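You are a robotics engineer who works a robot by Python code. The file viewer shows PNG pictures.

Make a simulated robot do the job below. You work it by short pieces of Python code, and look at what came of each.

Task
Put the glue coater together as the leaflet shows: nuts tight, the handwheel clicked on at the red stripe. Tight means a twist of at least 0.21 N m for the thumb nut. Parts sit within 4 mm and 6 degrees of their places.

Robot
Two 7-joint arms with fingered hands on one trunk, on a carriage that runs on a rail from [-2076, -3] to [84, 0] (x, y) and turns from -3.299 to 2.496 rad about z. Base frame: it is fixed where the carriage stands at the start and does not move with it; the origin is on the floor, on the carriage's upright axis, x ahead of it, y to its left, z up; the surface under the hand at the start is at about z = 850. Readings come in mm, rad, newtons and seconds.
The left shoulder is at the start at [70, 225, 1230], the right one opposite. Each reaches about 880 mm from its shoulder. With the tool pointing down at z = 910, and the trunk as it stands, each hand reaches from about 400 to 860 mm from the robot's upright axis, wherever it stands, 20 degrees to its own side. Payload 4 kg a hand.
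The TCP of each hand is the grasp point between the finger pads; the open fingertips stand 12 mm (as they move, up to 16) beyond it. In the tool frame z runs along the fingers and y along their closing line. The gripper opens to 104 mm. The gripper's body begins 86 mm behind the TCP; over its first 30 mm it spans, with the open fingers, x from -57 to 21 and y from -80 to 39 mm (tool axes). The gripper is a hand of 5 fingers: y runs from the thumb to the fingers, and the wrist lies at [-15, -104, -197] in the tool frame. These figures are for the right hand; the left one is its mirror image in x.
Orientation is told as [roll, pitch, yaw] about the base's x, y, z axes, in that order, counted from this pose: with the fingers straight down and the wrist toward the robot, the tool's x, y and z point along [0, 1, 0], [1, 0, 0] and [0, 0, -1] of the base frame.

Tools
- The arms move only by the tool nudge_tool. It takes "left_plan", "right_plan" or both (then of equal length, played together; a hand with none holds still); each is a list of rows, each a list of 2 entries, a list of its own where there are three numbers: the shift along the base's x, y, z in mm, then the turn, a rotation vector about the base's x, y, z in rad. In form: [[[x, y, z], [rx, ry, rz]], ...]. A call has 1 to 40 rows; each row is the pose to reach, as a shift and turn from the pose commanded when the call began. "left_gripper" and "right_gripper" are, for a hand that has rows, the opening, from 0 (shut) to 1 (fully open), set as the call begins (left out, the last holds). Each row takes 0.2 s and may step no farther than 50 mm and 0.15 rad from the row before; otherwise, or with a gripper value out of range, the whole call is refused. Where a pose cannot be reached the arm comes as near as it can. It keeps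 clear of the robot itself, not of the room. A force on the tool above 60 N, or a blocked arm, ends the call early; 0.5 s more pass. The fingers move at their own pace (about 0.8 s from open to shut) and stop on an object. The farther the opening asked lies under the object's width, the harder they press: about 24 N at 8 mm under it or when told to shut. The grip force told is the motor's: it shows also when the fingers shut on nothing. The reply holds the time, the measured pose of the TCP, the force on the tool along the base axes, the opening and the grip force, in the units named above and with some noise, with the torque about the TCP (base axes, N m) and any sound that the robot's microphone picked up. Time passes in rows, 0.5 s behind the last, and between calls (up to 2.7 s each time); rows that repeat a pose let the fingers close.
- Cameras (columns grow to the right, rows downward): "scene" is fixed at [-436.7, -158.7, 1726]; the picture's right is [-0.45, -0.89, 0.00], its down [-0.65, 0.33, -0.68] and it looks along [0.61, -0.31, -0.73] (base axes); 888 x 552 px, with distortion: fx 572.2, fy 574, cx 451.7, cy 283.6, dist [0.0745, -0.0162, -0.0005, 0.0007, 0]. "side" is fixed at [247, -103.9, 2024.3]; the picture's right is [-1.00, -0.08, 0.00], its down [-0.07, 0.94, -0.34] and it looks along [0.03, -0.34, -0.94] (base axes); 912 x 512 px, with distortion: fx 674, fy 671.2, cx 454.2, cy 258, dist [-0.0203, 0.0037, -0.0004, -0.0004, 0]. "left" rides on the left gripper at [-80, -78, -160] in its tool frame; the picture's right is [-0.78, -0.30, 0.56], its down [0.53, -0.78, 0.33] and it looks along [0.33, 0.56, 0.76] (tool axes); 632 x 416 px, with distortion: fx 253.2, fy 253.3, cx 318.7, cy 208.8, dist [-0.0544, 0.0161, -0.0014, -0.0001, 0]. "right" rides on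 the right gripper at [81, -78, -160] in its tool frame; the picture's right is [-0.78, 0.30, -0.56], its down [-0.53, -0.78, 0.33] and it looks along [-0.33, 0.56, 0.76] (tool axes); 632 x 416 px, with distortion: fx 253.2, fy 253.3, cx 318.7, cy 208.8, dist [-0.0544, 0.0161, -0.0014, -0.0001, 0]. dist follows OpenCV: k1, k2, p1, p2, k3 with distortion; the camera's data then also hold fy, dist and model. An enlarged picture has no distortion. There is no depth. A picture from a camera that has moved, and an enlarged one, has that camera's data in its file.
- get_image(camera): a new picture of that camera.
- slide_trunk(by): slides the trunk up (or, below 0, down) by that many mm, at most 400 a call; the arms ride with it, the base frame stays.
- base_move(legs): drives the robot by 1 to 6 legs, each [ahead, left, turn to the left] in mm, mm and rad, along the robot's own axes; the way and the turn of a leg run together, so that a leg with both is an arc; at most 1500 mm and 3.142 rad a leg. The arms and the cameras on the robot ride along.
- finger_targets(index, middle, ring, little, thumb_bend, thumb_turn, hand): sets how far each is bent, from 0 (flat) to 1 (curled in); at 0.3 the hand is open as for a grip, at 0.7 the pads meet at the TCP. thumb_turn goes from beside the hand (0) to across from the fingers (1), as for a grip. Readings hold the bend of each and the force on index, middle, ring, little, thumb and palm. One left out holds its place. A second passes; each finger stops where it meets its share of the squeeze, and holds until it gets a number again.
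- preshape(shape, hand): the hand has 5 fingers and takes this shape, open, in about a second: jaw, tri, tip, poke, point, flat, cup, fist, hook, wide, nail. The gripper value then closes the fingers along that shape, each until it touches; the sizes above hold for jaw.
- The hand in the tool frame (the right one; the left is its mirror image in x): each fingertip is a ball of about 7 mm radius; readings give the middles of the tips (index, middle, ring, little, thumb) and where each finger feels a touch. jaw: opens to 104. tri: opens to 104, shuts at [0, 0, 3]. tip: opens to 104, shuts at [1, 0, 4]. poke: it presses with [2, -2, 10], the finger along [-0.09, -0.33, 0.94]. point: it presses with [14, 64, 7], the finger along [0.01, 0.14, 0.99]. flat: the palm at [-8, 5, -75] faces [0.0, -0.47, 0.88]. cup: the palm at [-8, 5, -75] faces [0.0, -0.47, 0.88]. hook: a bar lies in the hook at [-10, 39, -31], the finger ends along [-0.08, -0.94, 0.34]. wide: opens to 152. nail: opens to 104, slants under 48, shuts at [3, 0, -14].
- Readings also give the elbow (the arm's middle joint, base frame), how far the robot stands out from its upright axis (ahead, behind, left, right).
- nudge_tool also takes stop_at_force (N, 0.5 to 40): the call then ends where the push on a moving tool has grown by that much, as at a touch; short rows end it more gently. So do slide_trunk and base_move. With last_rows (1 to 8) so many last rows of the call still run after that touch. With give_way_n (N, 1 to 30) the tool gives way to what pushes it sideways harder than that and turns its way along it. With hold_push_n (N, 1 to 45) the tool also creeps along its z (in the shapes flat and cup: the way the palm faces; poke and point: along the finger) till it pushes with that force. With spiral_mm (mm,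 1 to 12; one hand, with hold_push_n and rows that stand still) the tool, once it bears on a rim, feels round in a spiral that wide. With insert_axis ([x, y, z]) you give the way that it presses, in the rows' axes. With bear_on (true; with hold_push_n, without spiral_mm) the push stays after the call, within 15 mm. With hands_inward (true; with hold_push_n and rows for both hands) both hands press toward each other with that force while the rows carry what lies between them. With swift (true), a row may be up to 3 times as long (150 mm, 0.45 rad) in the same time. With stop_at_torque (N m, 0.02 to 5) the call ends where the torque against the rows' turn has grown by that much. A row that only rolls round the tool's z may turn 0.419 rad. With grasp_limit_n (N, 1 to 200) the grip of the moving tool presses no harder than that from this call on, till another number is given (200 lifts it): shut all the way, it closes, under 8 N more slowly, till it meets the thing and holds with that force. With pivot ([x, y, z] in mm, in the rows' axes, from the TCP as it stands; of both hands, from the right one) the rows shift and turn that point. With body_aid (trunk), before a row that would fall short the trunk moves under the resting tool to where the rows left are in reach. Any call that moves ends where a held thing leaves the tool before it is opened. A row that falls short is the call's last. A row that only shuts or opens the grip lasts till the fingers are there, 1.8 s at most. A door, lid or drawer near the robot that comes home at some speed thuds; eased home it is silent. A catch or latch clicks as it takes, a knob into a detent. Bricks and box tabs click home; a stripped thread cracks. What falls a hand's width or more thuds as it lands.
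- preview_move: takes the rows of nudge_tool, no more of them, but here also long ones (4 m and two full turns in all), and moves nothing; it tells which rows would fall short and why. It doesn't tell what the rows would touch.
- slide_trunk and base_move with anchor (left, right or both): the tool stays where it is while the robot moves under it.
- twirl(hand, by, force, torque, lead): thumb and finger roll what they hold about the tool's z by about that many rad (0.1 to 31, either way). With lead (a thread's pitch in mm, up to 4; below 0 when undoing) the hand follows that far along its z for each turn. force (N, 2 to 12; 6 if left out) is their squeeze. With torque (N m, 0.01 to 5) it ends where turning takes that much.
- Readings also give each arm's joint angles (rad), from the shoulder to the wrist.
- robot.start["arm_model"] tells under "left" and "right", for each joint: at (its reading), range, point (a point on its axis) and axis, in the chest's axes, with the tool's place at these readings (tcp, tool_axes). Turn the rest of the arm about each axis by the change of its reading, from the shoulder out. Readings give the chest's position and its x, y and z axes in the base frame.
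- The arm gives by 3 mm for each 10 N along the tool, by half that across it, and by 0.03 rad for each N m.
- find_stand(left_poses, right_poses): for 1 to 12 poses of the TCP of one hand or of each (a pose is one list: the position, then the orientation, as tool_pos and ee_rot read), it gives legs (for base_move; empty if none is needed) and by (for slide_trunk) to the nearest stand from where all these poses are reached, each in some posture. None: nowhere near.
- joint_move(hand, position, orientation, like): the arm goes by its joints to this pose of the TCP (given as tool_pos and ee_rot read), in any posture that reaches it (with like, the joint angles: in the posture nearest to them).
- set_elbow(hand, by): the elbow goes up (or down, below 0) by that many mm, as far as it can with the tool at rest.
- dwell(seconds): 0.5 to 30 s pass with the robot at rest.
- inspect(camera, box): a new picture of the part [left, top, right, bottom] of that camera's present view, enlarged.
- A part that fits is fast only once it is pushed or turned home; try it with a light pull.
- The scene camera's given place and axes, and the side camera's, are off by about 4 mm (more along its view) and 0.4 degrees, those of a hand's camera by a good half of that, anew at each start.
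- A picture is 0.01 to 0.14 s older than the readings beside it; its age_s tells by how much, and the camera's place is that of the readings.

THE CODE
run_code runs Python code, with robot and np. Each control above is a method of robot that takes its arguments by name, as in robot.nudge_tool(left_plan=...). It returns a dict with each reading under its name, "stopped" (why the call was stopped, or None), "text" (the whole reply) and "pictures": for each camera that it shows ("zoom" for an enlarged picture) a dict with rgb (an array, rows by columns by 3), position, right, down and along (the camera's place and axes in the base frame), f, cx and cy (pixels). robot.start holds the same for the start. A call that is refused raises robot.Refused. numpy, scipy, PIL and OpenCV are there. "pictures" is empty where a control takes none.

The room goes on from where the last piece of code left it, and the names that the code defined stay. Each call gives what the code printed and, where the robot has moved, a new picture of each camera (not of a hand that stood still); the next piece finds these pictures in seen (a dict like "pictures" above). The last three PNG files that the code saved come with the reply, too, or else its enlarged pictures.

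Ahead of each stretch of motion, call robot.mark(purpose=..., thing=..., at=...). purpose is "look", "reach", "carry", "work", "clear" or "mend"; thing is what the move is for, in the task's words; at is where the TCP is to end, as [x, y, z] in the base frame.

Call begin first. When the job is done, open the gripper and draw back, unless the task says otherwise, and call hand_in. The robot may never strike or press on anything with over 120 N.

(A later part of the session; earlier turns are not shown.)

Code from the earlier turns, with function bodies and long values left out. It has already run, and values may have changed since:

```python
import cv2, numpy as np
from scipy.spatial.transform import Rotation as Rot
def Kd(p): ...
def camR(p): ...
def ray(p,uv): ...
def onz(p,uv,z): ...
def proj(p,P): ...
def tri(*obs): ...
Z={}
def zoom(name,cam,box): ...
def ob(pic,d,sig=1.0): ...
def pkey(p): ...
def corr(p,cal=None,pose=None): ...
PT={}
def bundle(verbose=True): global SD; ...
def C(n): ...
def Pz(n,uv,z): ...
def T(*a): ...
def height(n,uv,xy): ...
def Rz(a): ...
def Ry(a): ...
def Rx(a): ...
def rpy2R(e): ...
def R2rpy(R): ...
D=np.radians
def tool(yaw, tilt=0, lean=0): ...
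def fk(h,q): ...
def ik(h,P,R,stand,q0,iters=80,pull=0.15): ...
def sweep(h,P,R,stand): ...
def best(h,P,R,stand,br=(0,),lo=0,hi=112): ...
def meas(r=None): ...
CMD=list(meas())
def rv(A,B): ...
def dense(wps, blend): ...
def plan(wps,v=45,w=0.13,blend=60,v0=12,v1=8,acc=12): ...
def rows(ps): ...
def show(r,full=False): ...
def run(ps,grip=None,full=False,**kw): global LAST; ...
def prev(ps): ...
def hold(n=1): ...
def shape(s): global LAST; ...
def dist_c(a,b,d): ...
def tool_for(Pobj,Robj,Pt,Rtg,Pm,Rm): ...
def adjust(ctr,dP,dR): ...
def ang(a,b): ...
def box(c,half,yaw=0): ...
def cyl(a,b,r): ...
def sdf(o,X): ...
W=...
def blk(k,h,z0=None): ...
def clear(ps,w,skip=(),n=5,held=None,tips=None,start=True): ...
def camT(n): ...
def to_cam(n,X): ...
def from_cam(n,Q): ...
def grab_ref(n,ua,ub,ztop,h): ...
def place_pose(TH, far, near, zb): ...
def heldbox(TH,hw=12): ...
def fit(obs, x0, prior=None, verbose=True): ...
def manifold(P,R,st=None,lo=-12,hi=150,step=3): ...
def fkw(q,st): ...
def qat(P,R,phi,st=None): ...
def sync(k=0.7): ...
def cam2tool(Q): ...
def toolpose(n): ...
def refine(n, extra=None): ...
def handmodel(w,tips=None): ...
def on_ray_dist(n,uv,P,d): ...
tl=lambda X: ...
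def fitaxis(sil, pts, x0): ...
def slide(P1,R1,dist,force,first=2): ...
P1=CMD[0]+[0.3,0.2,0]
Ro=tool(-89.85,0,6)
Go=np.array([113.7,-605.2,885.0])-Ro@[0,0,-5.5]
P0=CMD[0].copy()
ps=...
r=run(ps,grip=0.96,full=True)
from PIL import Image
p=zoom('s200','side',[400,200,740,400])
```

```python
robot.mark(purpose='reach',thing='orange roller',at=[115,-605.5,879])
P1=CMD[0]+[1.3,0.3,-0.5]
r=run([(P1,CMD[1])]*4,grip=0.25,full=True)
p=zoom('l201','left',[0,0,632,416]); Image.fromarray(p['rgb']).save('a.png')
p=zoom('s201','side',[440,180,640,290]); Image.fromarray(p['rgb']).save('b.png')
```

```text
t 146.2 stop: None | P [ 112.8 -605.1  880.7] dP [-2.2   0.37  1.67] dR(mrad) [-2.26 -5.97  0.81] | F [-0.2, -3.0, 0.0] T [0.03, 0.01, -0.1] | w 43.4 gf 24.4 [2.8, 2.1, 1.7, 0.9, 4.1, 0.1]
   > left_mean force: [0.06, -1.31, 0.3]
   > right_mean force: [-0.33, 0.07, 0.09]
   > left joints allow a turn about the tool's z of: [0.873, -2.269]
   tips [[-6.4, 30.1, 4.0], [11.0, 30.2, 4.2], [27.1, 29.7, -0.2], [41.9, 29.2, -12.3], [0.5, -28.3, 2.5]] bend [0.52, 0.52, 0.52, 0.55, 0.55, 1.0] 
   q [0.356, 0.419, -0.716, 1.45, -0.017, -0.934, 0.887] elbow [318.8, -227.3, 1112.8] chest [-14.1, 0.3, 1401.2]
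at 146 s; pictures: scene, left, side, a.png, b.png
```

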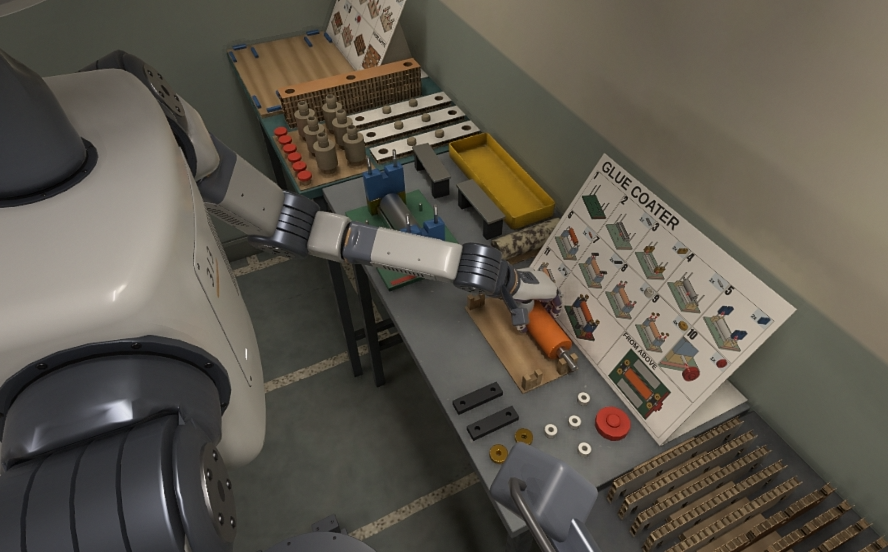

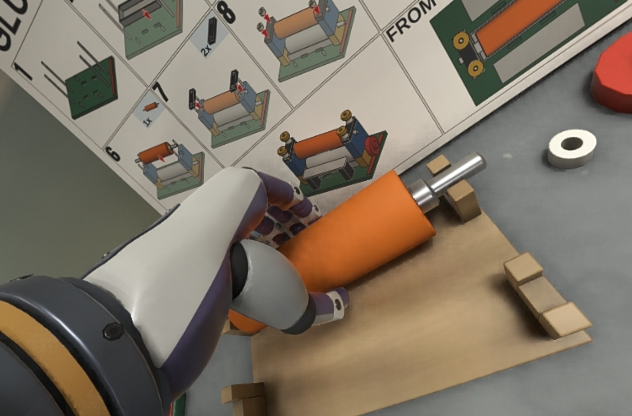

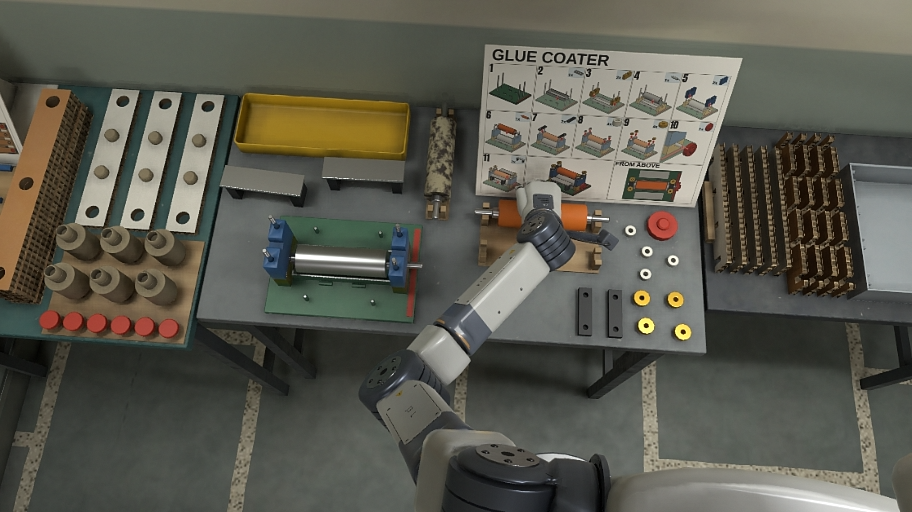

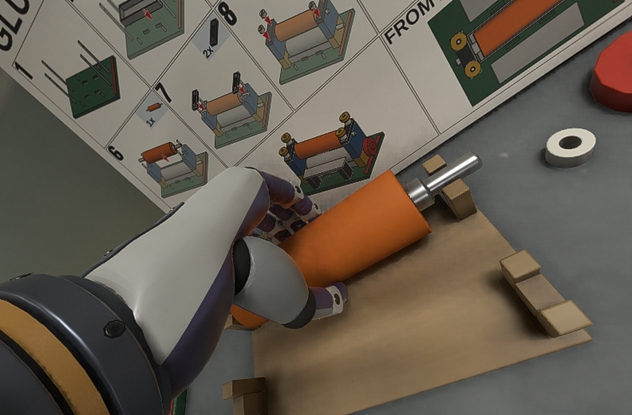

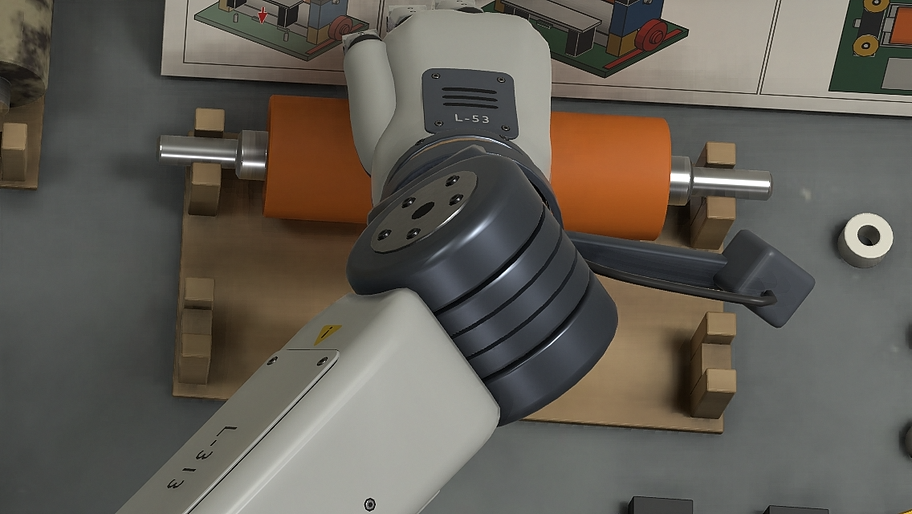

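```python
robot.mark(purpose='carry',thing='orange roller',at=[469,-484.5,957])
P1=CMD[0]+[0,0,25]; P2=CMD[0]+[8,12,60]
ps=plan([(P1,None),(P2,None)],v=25,v0=6,v1=15,blend=20); prev(ps)
r=run(ps,full=True)
p=zoom('l202','left',[0,0,632,416]); Image.fromarray(p['rgb']).save('a.png')
p=zoom('s202','side',[440,165,640,275]); Image.fromarray(p['rgb']).save('b.png')
p=zoom('c202','scene',[440,240,620,390]); Image.fromarray(p['rgb']).save('c.png')
```

```text
4 rows: every row is in reach
t 147.6 stop: None | P [ 122.6 -591.7  937.9] dP [-0.4   1.77 -1.13] dR(mrad) [ 1.73 -3.97  1.59] | F [0.1, 0.3, -5.5] T [0.01, 0.0, 0.0] | w 37.6 gf 23.8 [12.5, 7.7, 2.8, 0.0, 22.8, 0.0]
   > left joints allow a turn about the tool's z of: [3.665, -2.967]
   tips [[-6.8, 29.2, 3.6], [10.9, 28.5, 3.7], [27.9, 29.1, 0.2], [41.9, 29.2, -12.3], [-2.2, -27.3, 3.2]] bend [0.53, 0.53, 0.54, 0.55, 0.55, 1.0] 
   q [0.344, 0.494, -0.675, 1.67, 0.054, -1.098, 0.848] elbow [338.4, -220.5, 1119.3] chest [-13.8, -0.1, 1401.2]
at 148 s; pictures: scene, left, side, a.png, b.png, c.png
```

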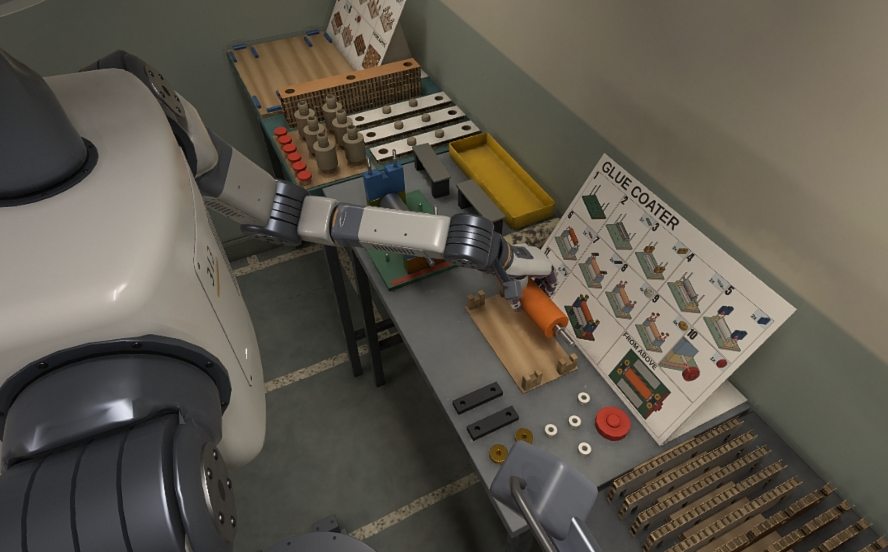

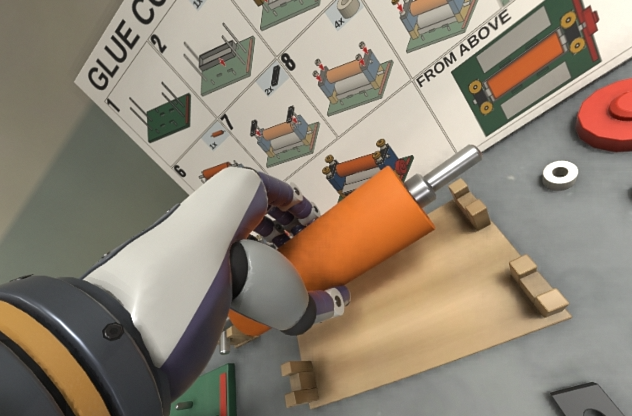

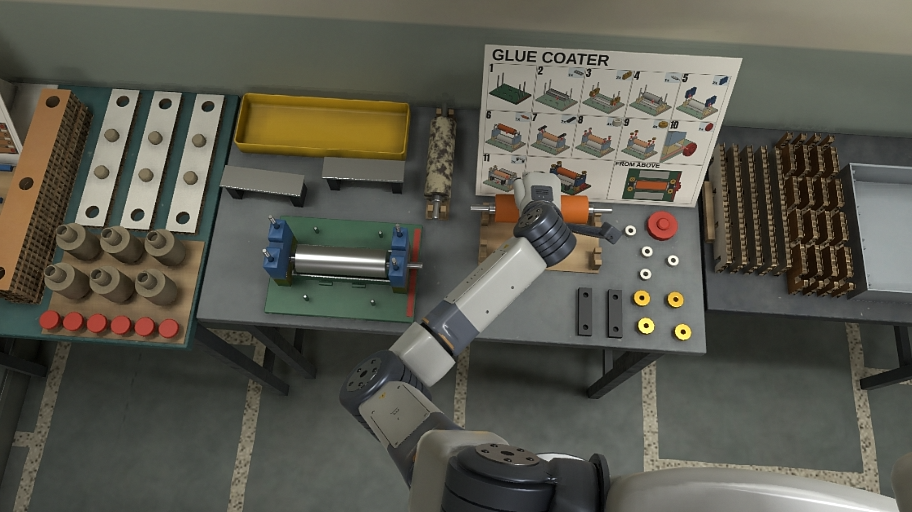

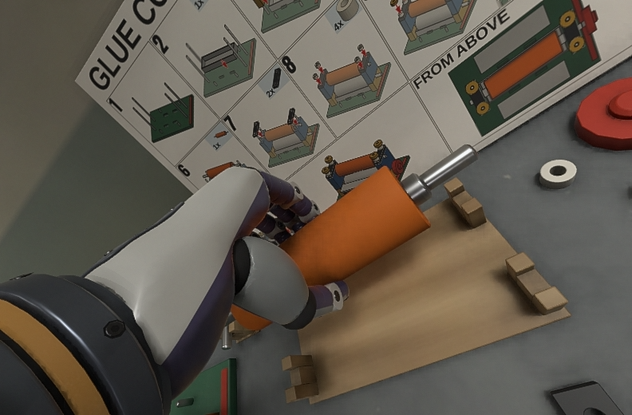

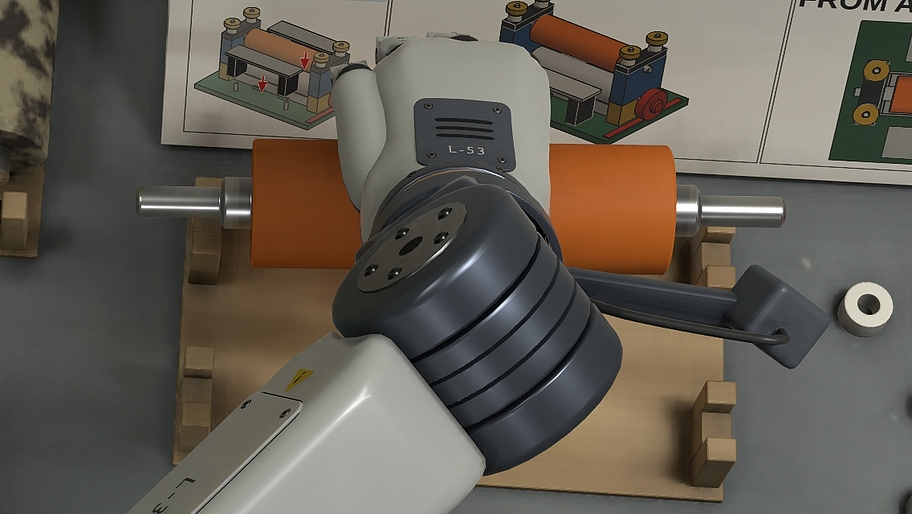

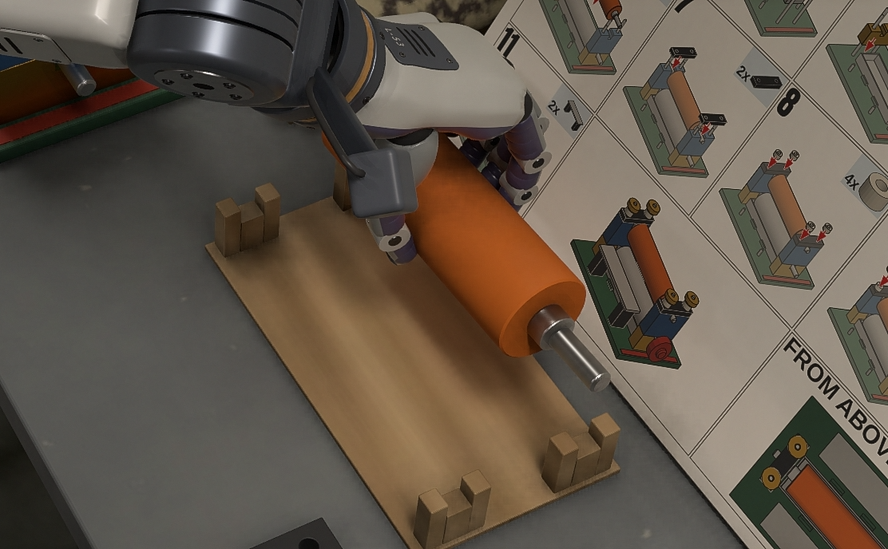

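```python
sil=[('s202',(270,139),25),('s202',(270,267),25),('s202',(660,145.5),25),('s202',(660,274.5),25),('c202',(505,197),25),('c202',(570,267),25),('c202',(440,280),25),('c202',(490,338),25)]
pts=[('s202',(138,201),124.1),('s202',(785,212),-124.1),('c202',(600,382),-124.1)]
c,u=fitaxis(sil,pts,[-592,942,-592,942,122]); print(c,u,np.degrees(u[1:]))
print('rel to CMD',CMD[1].T@(c-CMD[0]),'rel meas',meas()[1].T@(c-meas()[0]))
print(W['orange'],W['orangeS'],W['b1'],W['b2'],W['steel'])
```

```text
y,z at 350: [-580.28  939.39] at 590: [-570.49  932.31] mid x 123.17 res [-0.3 -0.4 -0.3 -0.2  0.2  0.3  0.2  0.2] [0.2 0.2 0.2]
[ 123.17 -589.53  946.08] [ 1.    0.04 -0.03] [ 2.33 -1.69]
rel to CMD [ 0.18 -3.18 -7.42] rel meas [ 0.61 -1.31 -8.36]
('c', array([  34.2, -605.2,  885. ]), array([ 194.2, -605.2,  885. ]), 25) ('c', array([  -9., -605.,  885.]), array([ 238., -605.,  885.]), 9) ('b', array([ 574.1, -484.3,  936.8]), array([44. , 12. , 32.3]), array([[ 0., -1.,  0.],
       [ 1.,  0.,  0.],
       [ 0.,  0.,  1.]])) ('b', array([ 364.3, -484.6,  936.8]), array([44. , 12. , 32.3]), array([[ 0., -1.,  0.],
       [ 1.,  0.,  0.],
       [ 0.,  0.,  1.]])) ('c', array([ 389. , -484.6,  896. ]), array([ 549. , -484.6,  896. ]), 25)
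at 148 s; pictures: none, as the robot has not moved
```

```python
for k in ['orange','orangeS']: W.pop(k,None)
Pm,Rm=meas()
cH=CMD[1].T@(c-(CMD[0]+Pm)/2); uH=CMD[1].T@u
Rt=tool(-89.9,0,3.5); a=Rt@uH; tgt=np.array([1,0.0014,0]); ax=np.cross(a,tgt); Rt=Rot.from_rotvec(ax).as_matrix()@Rt
OR_MID=np.array([469.2,-484.45,961.])
Pt=OR_MID-Rt@cH; print(Pt,R2rpy(Rt))
heldO=np.array([np.r_[cH+s*uH,25] for s in np.linspace(-58,58,12)]+[np.r_[cH+s*uH+np.array([0,np.cos(t),np.sin(t)])*23,2] for s in(-78,78) for t in np.arange(0,6.28,.5)]+[np.r_[cH+s*uH,6] for s in list(np.linspace(-120,-84,8))+list(np.linspace(84,120,8))])
ps=plan([([150,-560,1050],Rt,70),(np.r_[Pt[:2],1052],Rt,25),(Pt+[0,0,28],Rt)],v=40,v0=10,v1=7,acc=9)
prev(ps); clear(ps,44,held=heldO,n=8)
for q in ps: print(q[0])
```

```text
[ 468.94 -487.16  953.25] [ 0.03 -0.06 -1.61]
16 rows: every row is in reach
clearance: b1 12.0 HELD r16 | b2 13.0 HELD r16 | studD 19.9 HELD r15 | studB 20.0 HELD r15 | studA 20.0 HELD r15 | studC 20.0 HELD r15 | post219-605 30.9 HELD r1 | dirty 40.6 HELD r1
[ 125.54 -590.32  949.48]
[ 129.96 -584.85  967.64]
[ 136.64 -576.91  993.67]
[ 152.7  -565.85 1023.76]
[ 182.54 -553.97 1044.53]
[ 219.32 -544.17 1050.43]
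[ 256.96 -535.57 1050.67]
[ 294.6  -526.97 1050.91]
[ 332.24 -518.38 1051.14]
[ 369.88 -509.78 1051.38]
[ 407.52 -501.19 1051.61]
[ 445.15 -492.59 1051.85]
[ 468.57 -487.24 1032.75]
[ 468.94 -487.16 1007.28]
[ 468.94 -487.16  990.04]
[ 468.94 -487.16  981.25]
at 148 s; pictures: scene, side
```

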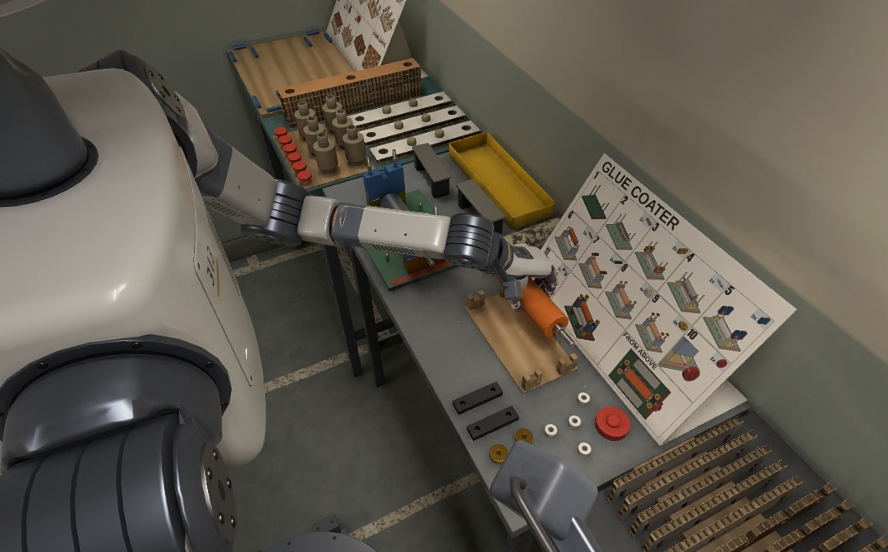

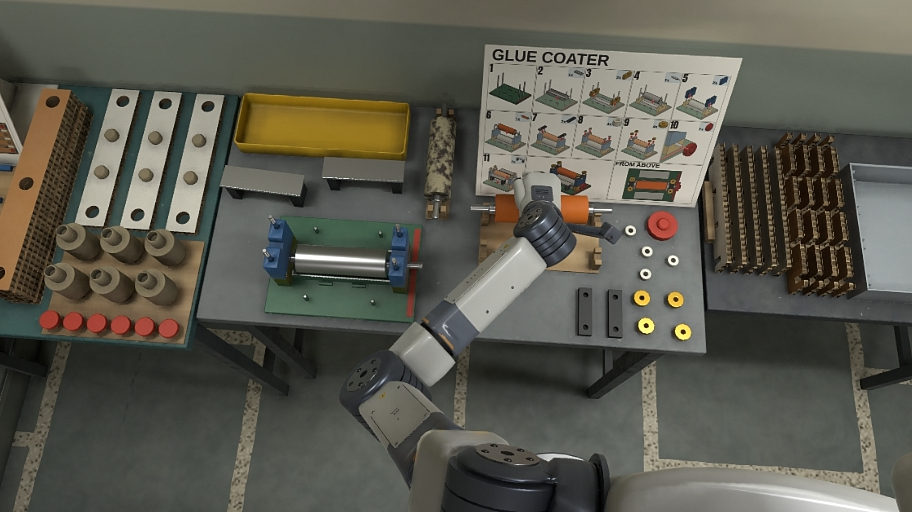

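```python
r=run(ps,full=True)
p=zoom('l203','left',[0,0,632,416]); Image.fromarray(p['rgb']).save('a.png')
p=zoom('s203','side',[245,195,435,302]); Image.fromarray(p['rgb']).save('b.png')
p=zoom('c203','scene',[330,140,490,270]); Image.fromarray(p['rgb']).save('c.png')
```

```text
t 152.0 stop: None | P [ 468.7 -486.2  983.7] dP [-0.24  0.96  2.45] dR(mrad) [-0.68 -5.15 -0.23] | F [0.6, 0.2, -5.6] T [0.0, 0.02, -0.01] | w 37.2 gf 23.6 [11.3, 7.6, 2.9, 0.0, 21.8, 0.1]
   > left joints allow a turn about the tool's z of: [0.0, -2.793]
   tips [[-5.8, 27.5, 3.7], [10.9, 28.5, 3.7], [26.4, 29.2, -0.1], [42.2, 28.1, -11.8], [0.2, -28.0, 2.6]] bend [0.54, 0.54, 0.54, 0.55, 0.55, 1.0] 
   q [-0.258, 1.566, -0.466, 1.747, 0.532, -0.278, 1.063] elbow [539.2, -136.8, 1384.5] chest [-12.8, -0.4, 1400.9]
at 152 s; pictures: scene, left, side, a.png, b.png, c.png
```

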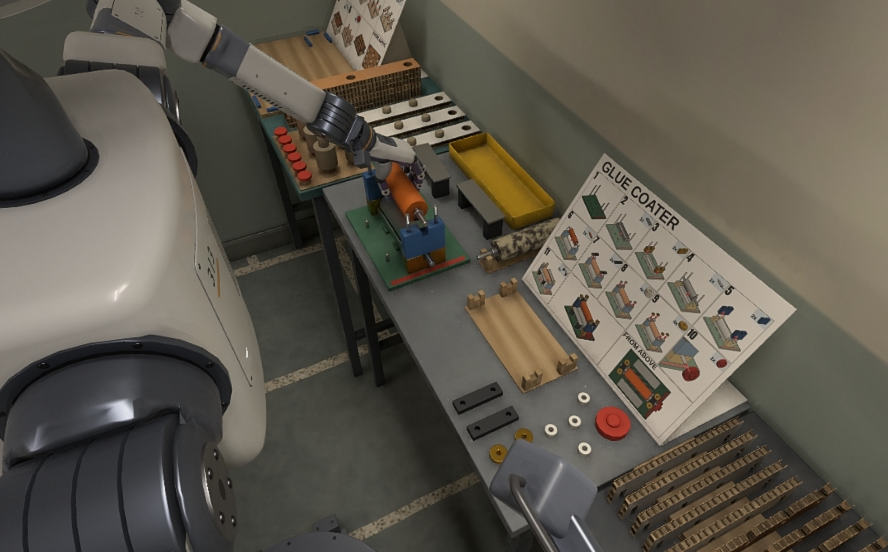

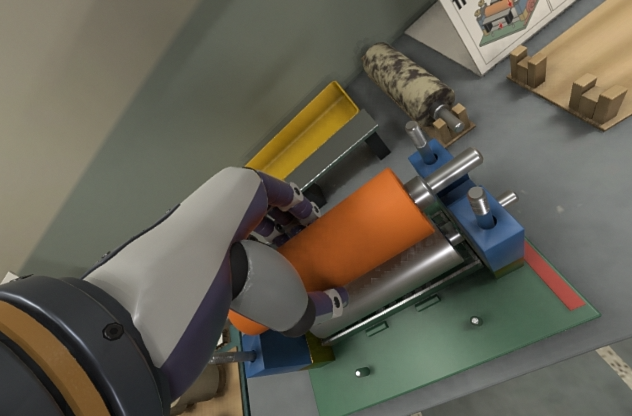

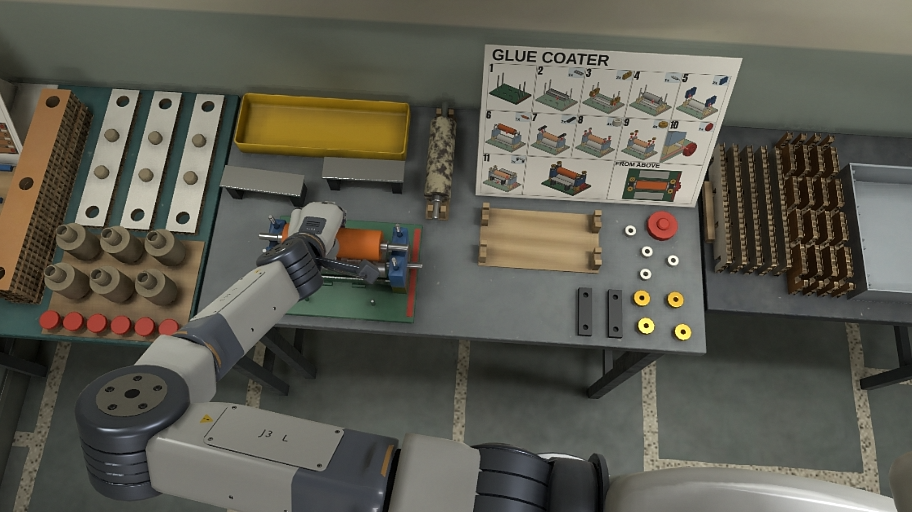

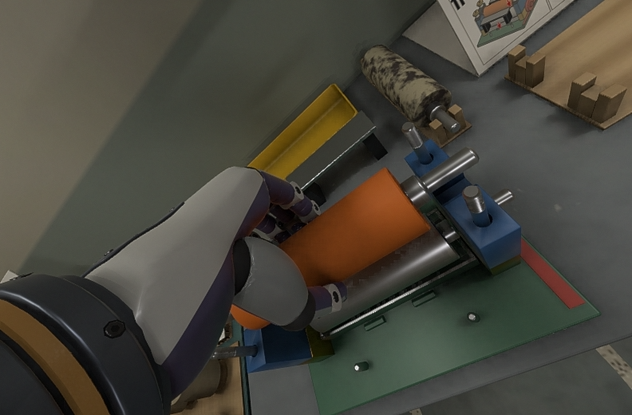

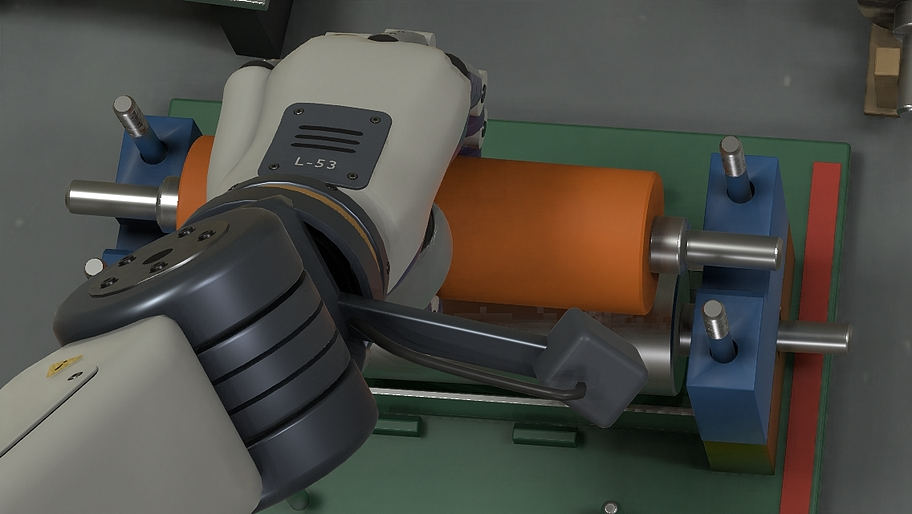

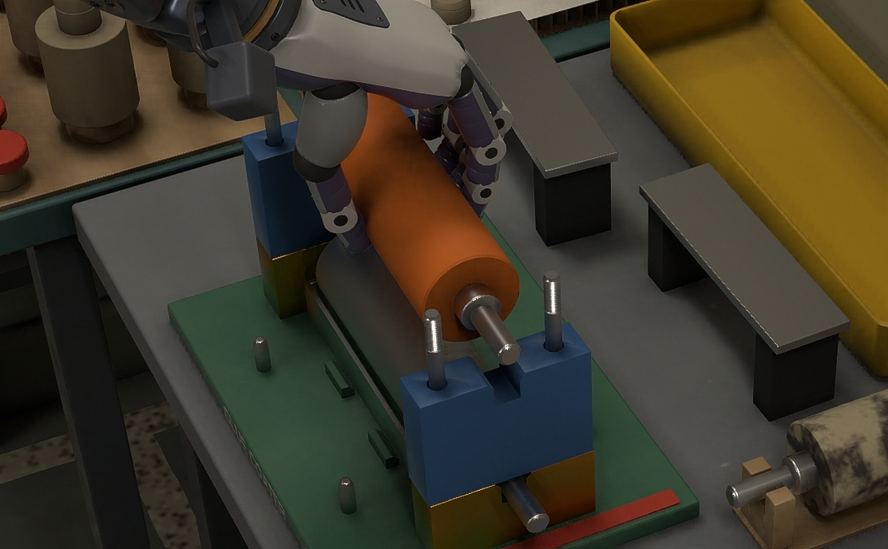

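```python
p=zoom('s204','side',[362,212,432,282]); Image.fromarray(p['rgb']).save('a.png')
p=zoom('s205','side',[250,205,310,265]); Image.fromarray(p['rgb']).save('b.png')
p=zoom('l204','left',[380,110,540,260]); Image.fromarray(p['rgb']).save('c.png')
p=zoom('c204','scene',[390,185,450,245])
for n in ['s204','s205','l204','c204']: print(n,Z[n]['rgb'].shape)
print(robot.start['arm_model']['left'])
```

```text
s204 (514, 912, 3)
s205 (514, 912, 3)
l204 (415, 632, 3)
c204 (549, 888, 3)
{'at': [1.70746, 0.21886, -1.24634, 1.60727, 1.07233, -1.76819, 1.25716], 'range': [[-1.15192, 2.96706], [-0.40143, 2.56563], [-2.56563, 2.56563], [0.03491, 2.51327], [-2.86234, 2.86234], [-2.00713, 2.00713], [-3.00197, 3.00197]], 'point': [[70.0, 155.0, 0.0], [70.0, 225.0, 0.0], [168.6, 247.1, 13.6], [402.0, 280.3, 52.1], [434.2, 188.5, 89.7], [461.4, -14.4, 163.5], [494.5, -14.4, 119.5]], 'axis': [[0.0, -1.0, 0.0], [-0.1363, 0.0, 0.9907], [-0.967, -0.2171, -0.1331], [0.1978, -0.3113, -0.9295], [-0.125, 0.9325, -0.3389], [-0.7594, -0.3098, -0.5722], [-0.6016, -0.0007, 0.7988]], 'slides': [False, False, False, False, False, False, False], 'tcp': [565.8, -29.3, -33.8], 'tool_axes': [[-0.0015, 1.0, -0.0003], [1.0, 0.0015, -0.0003], [-0.0003, -0.0003, -1.0]]}
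at 152 s; pictures: a.png, b.png, c.png
```

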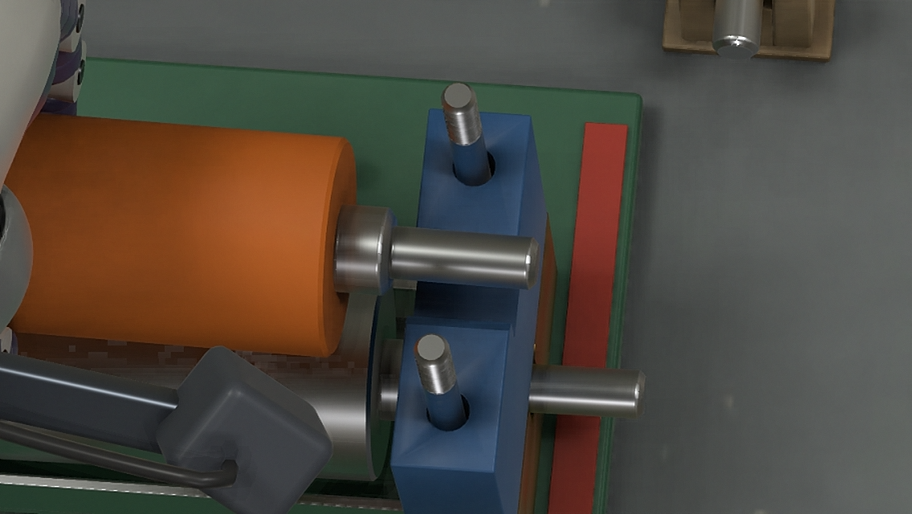

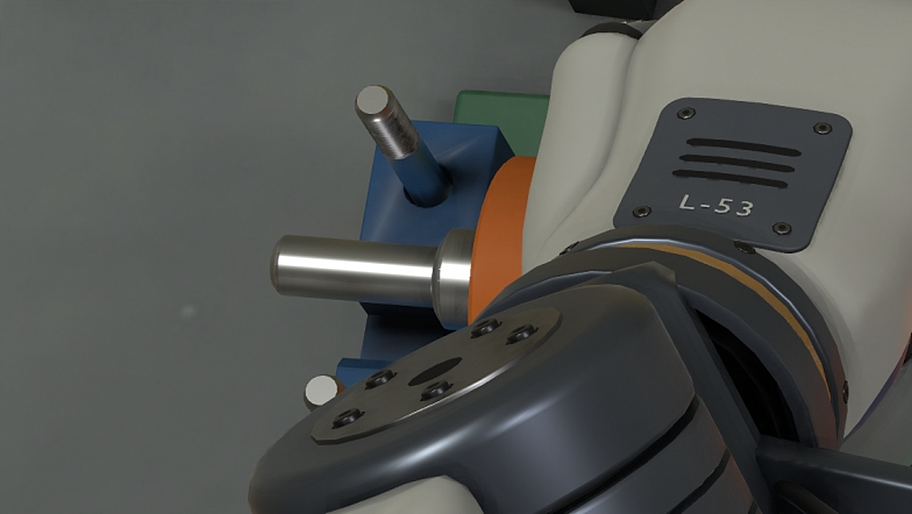

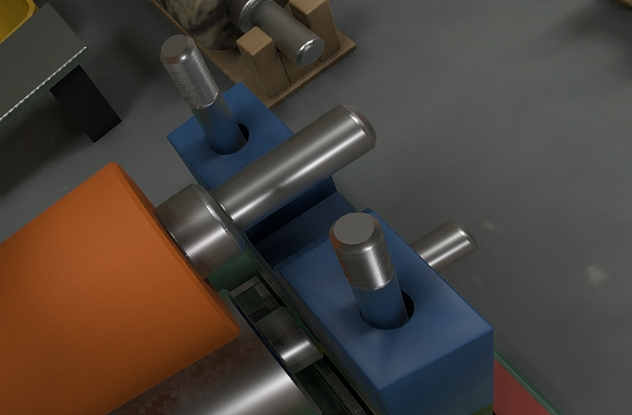

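```python
Image.fromarray(Z['c204']['rgb']).save('a.png')
for n in ['s204','s205','c204','l204']:
    print(n,{k:np.round(proj(C(n),PT[k])[0],1).tolist() for k in ['At','Bt','Ct','Dt']})
```

```text
s204 {'At': [-514.1, 283.3], 'Bt': [-471.6, 33.3], 'Ct': [432.7, 347.1], 'Dt': [459.1, 95.4]}
s205 {'At': [323.6, 390.8], 'Bt': [373.1, 99.6], 'Ct': [1426.2, 465.0], 'Dt': [1456.9, 171.9]}
c204 {'At': [-30.9, -250.4], 'Bt': [206.4, -318.0], 'Ct': [327.6, 270.7], 'Dt': [586.5, 187.9]}
l204 {'At': [-366.7, 683.3], 'Bt': [-371.2, 483.9], 'Ct': [357.6, 232.5], 'Dt': [178.3, 50.7]}
at 152 s; pictures: a.png
```

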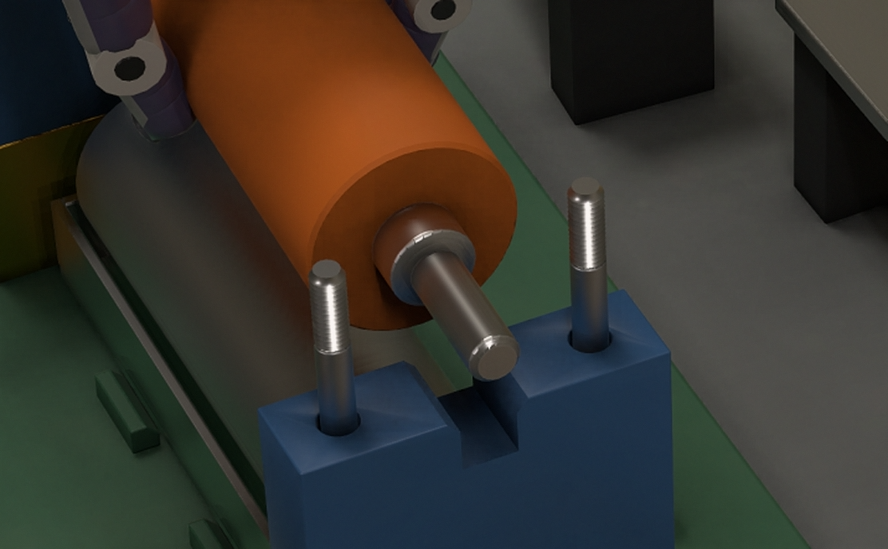

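```python
ob('l204',{'Ct':(353,229),'Dt':(175,47)},1.5)
ob('l203',{'pinC':(472.5,316.5),'pinA':(359.5,367)},1.0)
try: refine('l204')
except Exception as e: print(e)
sil=[('s204',(420,228),6),('s204',(510,236),6),('s204',(420,281),6),('s204',(510,288),6),('s205',(300,236),6),('s205',(420,246),6),('s205',(300,297),6),('s205',(420,306),6),
 ('s204',(100,119),25),('s204',(320,135),25),('s204',(100,339),25),('s204',(300,354),25),('c204',(200,122),25),('c204',(295,262),25),('c204',(410,35),25),('c204',(495,160),25),
 ('l204',(250,167),6),('l204',(330,111),6),('l204',(270,212),6),('l204',(355,161),6),('l204',(20,227),25),('l204',(100,170),25),('l204',(120,405),25),('l204',(220,347),25)]
pts=[('s204',(532.5,263.5),-124.1),('c204',(495.5,358),-124.1),('s205',(277,265),124.1),('c204',(433,267),-92)]
c,u=fitaxis(sil,pts,[-485,990,-485,990,469]); print(c,u,np.degrees(u[1:]))
# blue block top corners
for n,uv in [('s204',(429,110)),('s204',(530,116)),('s204',(391,466)),('s204',(495,472)),('s205',(379,120)),('s205',(497,127)),('c204',(258,410)),('c204',(303,474)),('c204',(671,351)),('c204',(625,290)),('l204',(167,135)),('l204',(240,84)),('l204',(494,326)),('l204',(378,389))]:
    print(n,uv,Pz(n,uv,969.1))
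print('notch',[ (uv,Pz('c204',uv,969.1)) for uv in [(458,424),(522,402),(449,425),(530,396)]])
```

```text
pose corr [ 0.59  0.58 -0.1  -0.08 -0.08  0.67] res [0.6 0.8 0.7 2. ]
y,z at 350: [-483.72  988.98] at 590: [-486.87  989.22] mid x 470.19 res [-0.2 -0.3  0.1  0.  -0.1 -0.2 -0.  -0.2 -0.5 -0.1  0.  -0.3 -0.2 -0.8 -0.1 -0.7 -0.6 -0.2 -0.6  0.   0.4 -0.  -0.3 -0.2] [0.1 0.2 0.2 0.3]
[ 470.19 -485.3   989.1 ] [ 1.   -0.01  0.  ] [-0.75  0.06]
s204 (429, 110) [ 375.76 -527.07  969.1 ]
s204 (530, 116) [ 352.2  -527.28  969.1 ]
s204 (391, 466) [ 375.52 -439.77  969.1 ]
s204 (495, 472) [ 351.88 -440.06  969.1 ]
s205 (379, 120) [ 585.61 -526.65  969.1 ]
s205 (497, 127) [ 561.82 -526.87  969.1 ]
c204 (258, 410) [ 374.48 -440.01  969.1 ]
c204 (303, 474) [ 351.39 -440.63  969.1 ]
c204 (671, 351) [ 351.75 -527.76  969.1 ]
c204 (625, 290) [ 374.59 -527.6   969.1 ]
l204 (167, 135) [ 375.37 -527.8   969.1 ]
l204 (240, 84) [ 352.5  -526.85  969.1 ]
l204 (494, 326) [ 351.76 -440.39  969.1 ]
l204 (378, 389) [ 375.6  -440.23  969.1 ]
notch [((458, 424), array([ 351.01, -476.59,  969.1 ])), ((522, 402), array([ 351.25, -491.83,  969.1 ])), ((449, 425), array([ 351.59, -474.74,  969.1 ])), ((530, 396), array([ 352.24, -494.18,  969.1 ]))]
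at 152 s; pictures: none, as the robot has not moved
```

```python
P1,R1=adjust(c,[-1.5,1.6,0],Rz(D(0.9)))
ps=[(P1+[0,0,-d],R1) for d in (3,7,10)]
prev(ps+[(P1+[0,0,-30],R1)])
r=run(ps,full=True)
p=zoom('s206','side',[362,212,432,282]); Image.fromarray(p['rgb']).save('a.png')
p=zoom('s207','side',[250,205,310,265]); Image.fromarray(p['rgb']).save('b.png')
p=zoom('c206','scene',[390,185,450,245]); Image.fromarray(p['rgb']).save('c.png')
p=zoom('l206','left',[380,110,540,260])
```

```text
4 rows: every row is in reach
t 153.1 stop: None | P [ 468.2 -484.1  973.2] dP [0.73 1.48 1.95] dR(mrad) [-0.59 -4.16 -7.  ] | F [0.1, 0.1, -5.7] T [-0.01, 0.0, 0.02] | w 37.2 gf 24.1 [11.3, 7.8, 2.8, 0.0, 21.8, 0.0]
   > left joints allow a turn about the tool's z of: [0.0, -2.793]
   tips [[-5.8, 27.5, 3.7], [10.9, 28.5, 3.7], [26.4, 29.2, -0.1], [42.2, 28.1, -11.8], [0.2, -28.0, 2.6]] bend [0.54, 0.54, 0.54, 0.55, 0.55, 1.0] 
   q [-0.358, 1.503, -0.347, 1.731, 0.546, -0.302, 0.998] elbow [541.2, -130.9, 1367.9] chest [-13.7, 0.7, 1402.7]
at 153 s; pictures: scene, left, side, a.png, b.png, c.png
```

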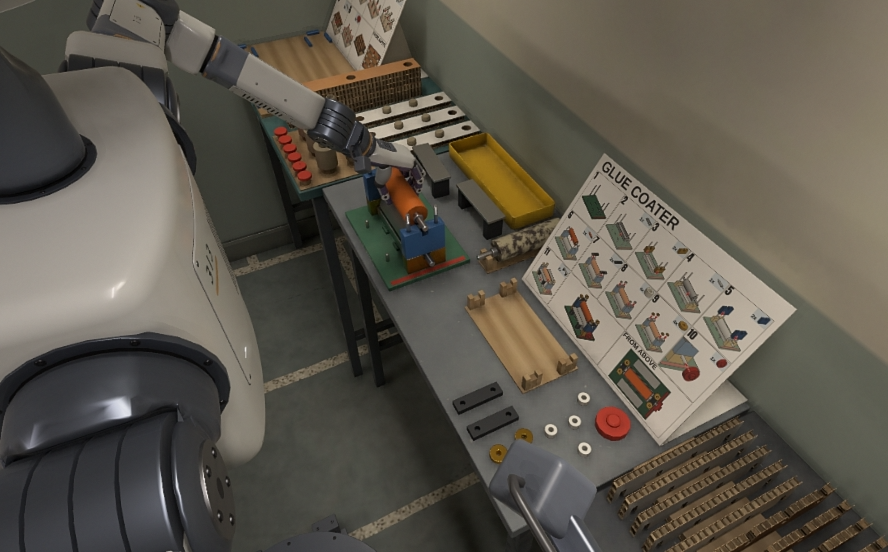

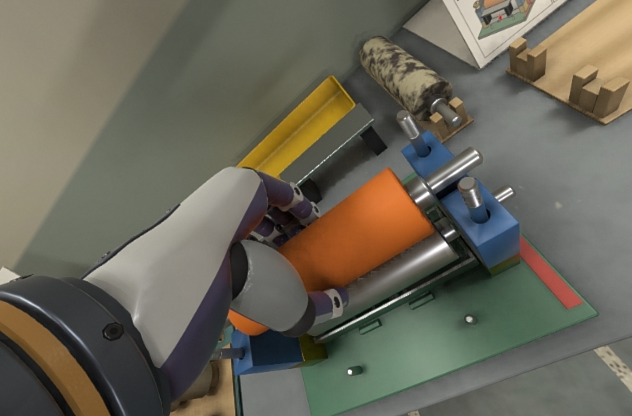

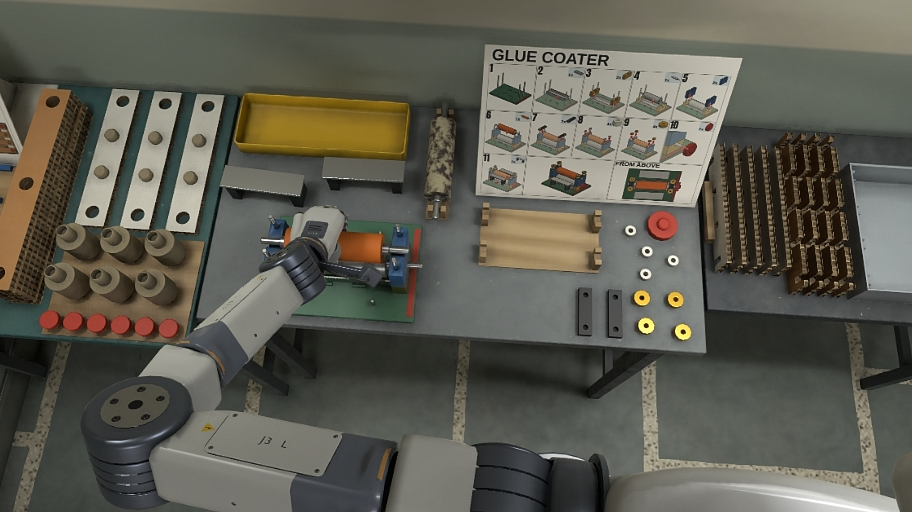

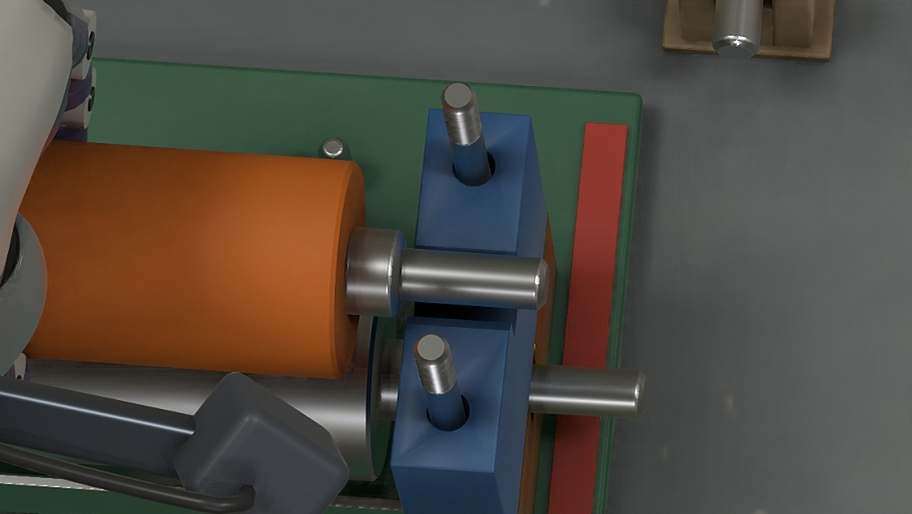

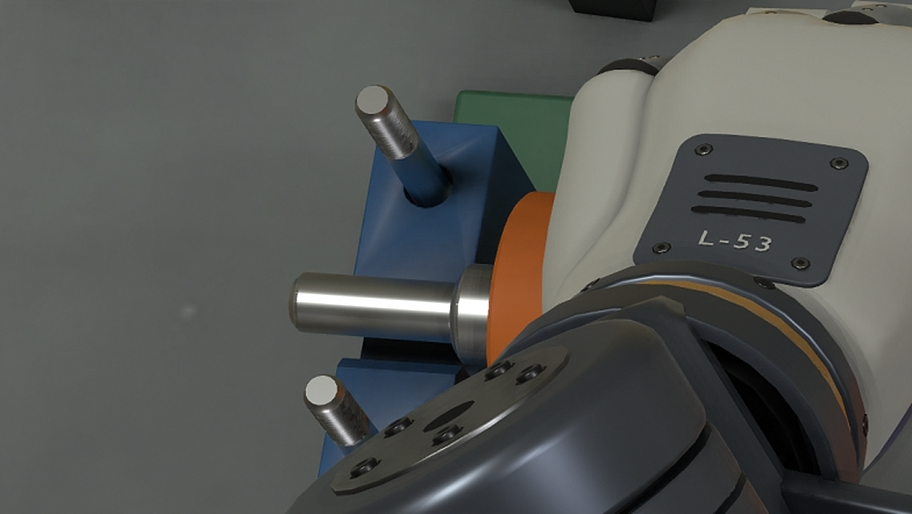

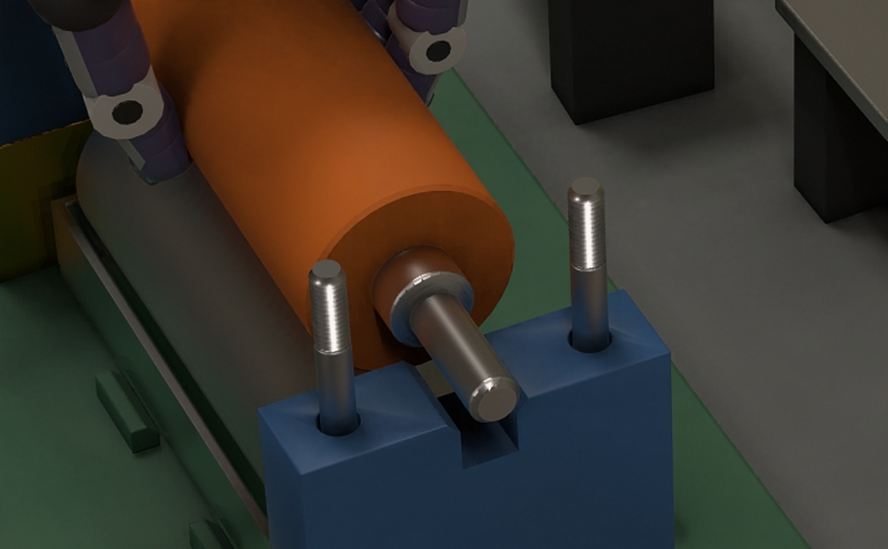

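```python
sil=[('s206',(425,250),6),('s206',(520,257),6),('s206',(425,302),6),('s206',(520,308.5),6),('s207',(320,273),6),('s207',(440,281),6),('s207',(320,333),6),('s207',(440,341),6),
 ('s206',(100,143),25),('s206',(330,159),25),('s206',(100,363),25),('s206',(320,378),25),('c206',(200,168),25),('c206',(295,305),25),('c206',(410,80),25),('c206',(490,198),25)]
pts=[('s206',(542,284),-124.1),('c206',(494.5,401),-124.1),('s207',(296,302),124.1),('c206',(432,309),-92)]
c,u=fitaxis(sil,pts,[-485,980,-485,980,469]); print(c,u,np.degrees(u[1:]))
print([Pz('s207',uv,969.1) for uv in [(341,359),(357,276)]],[Pz('s206',uv,969.1) for uv in [(408,319),(512,324),(415,247),(516,254)]])
```

```text
y,z at 350: [-482.47  978.97] at 590: [-483.41  978.8 ] mid x 468.56 res [-0.2 -0.2  0.  -0.1 -0.2 -0.1 -0.1 -0.2 -0.2 -0.1  0.2 -0.  -0.3 -1.   0.3 -0.6] [0.1 0.3 0.2 0.3]
[ 468.56 -482.94  978.89] [ 1. -0. -0.] [-0.22 -0.04]
[array([ 584.79, -475.43,  969.1 ]), array([ 584.52, -493.08,  969.1 ])] [array([ 375.32, -475.29,  969.1 ]), array([ 351.46, -475.82,  969.1 ]), array([ 375.52, -492.95,  969.1 ]), array([ 352.18, -492.93,  969.1 ])]
at 153 s; pictures: none, as the robot has not moved
```

```python
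P1,R1=adjust(c,[0.1,-1.1,0],Rz(D(0.1)))
ps=[(P1+[0,0,-d],R1) for d in (2,5.5,9,12.5,15.5,18,20,21.5)]
r=run(ps,full=True,stop_at_force=5)
p=zoom('s208','side',[362,212,432,282]); Image.fromarray(p['rgb']).save('a.png')
p=zoom('s209','side',[250,205,310,265]); Image.fromarray(p['rgb']).save('b.png')
p=zoom('c208','scene',[390,185,450,245]); Image.fromarray(p['rgb']).save('c.png')
```

```text
(resync; short of aim by [ 0.17 -0.78 -7.15] )
t 155.3 stop: stopped in row 8 (left hand): the force on the tool changed by as much as was asked; the commanded pose now lies on the row's line, as far along as the tool got | P [ 467.4 -485.9  956.9] dP [0. 0. 0.] dR(mrad) [-0.64 -6.16 -6.62] | F [-0.4, -0.2, -2.6] T [-0.03, -0.01, 0.05] | w 34.2 gf 24.4 [11.6, 9.2, 2.1, 0.0, 22.4, 0.0]
   > left joints allow a turn about the tool's z of: [0.0, -2.967]
   > stopped in row 8 (left hand): the force on the tool changed by as much as was asked; the commanded pose now lies on the row's line, as far along as the tool got
   tips [[-6.5, 25.0, 4.6], [10.6, 26.2, 2.6], [28.2, 26.9, 0.2], [42.2, 28.1, -11.8], [-0.2, -26.5, 3.5]] bend [0.56, 0.56, 0.56, 0.55, 0.56, 1.0] 
   q [-0.283, 1.428, -0.394, 1.686, 0.595, -0.314, 0.881] elbow [538.8, -125.3, 1345.9] chest [-14.2, -1.3, 1403.6]
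at 155 s; pictures: scene, left, side, a.png, b.png, c.png
```

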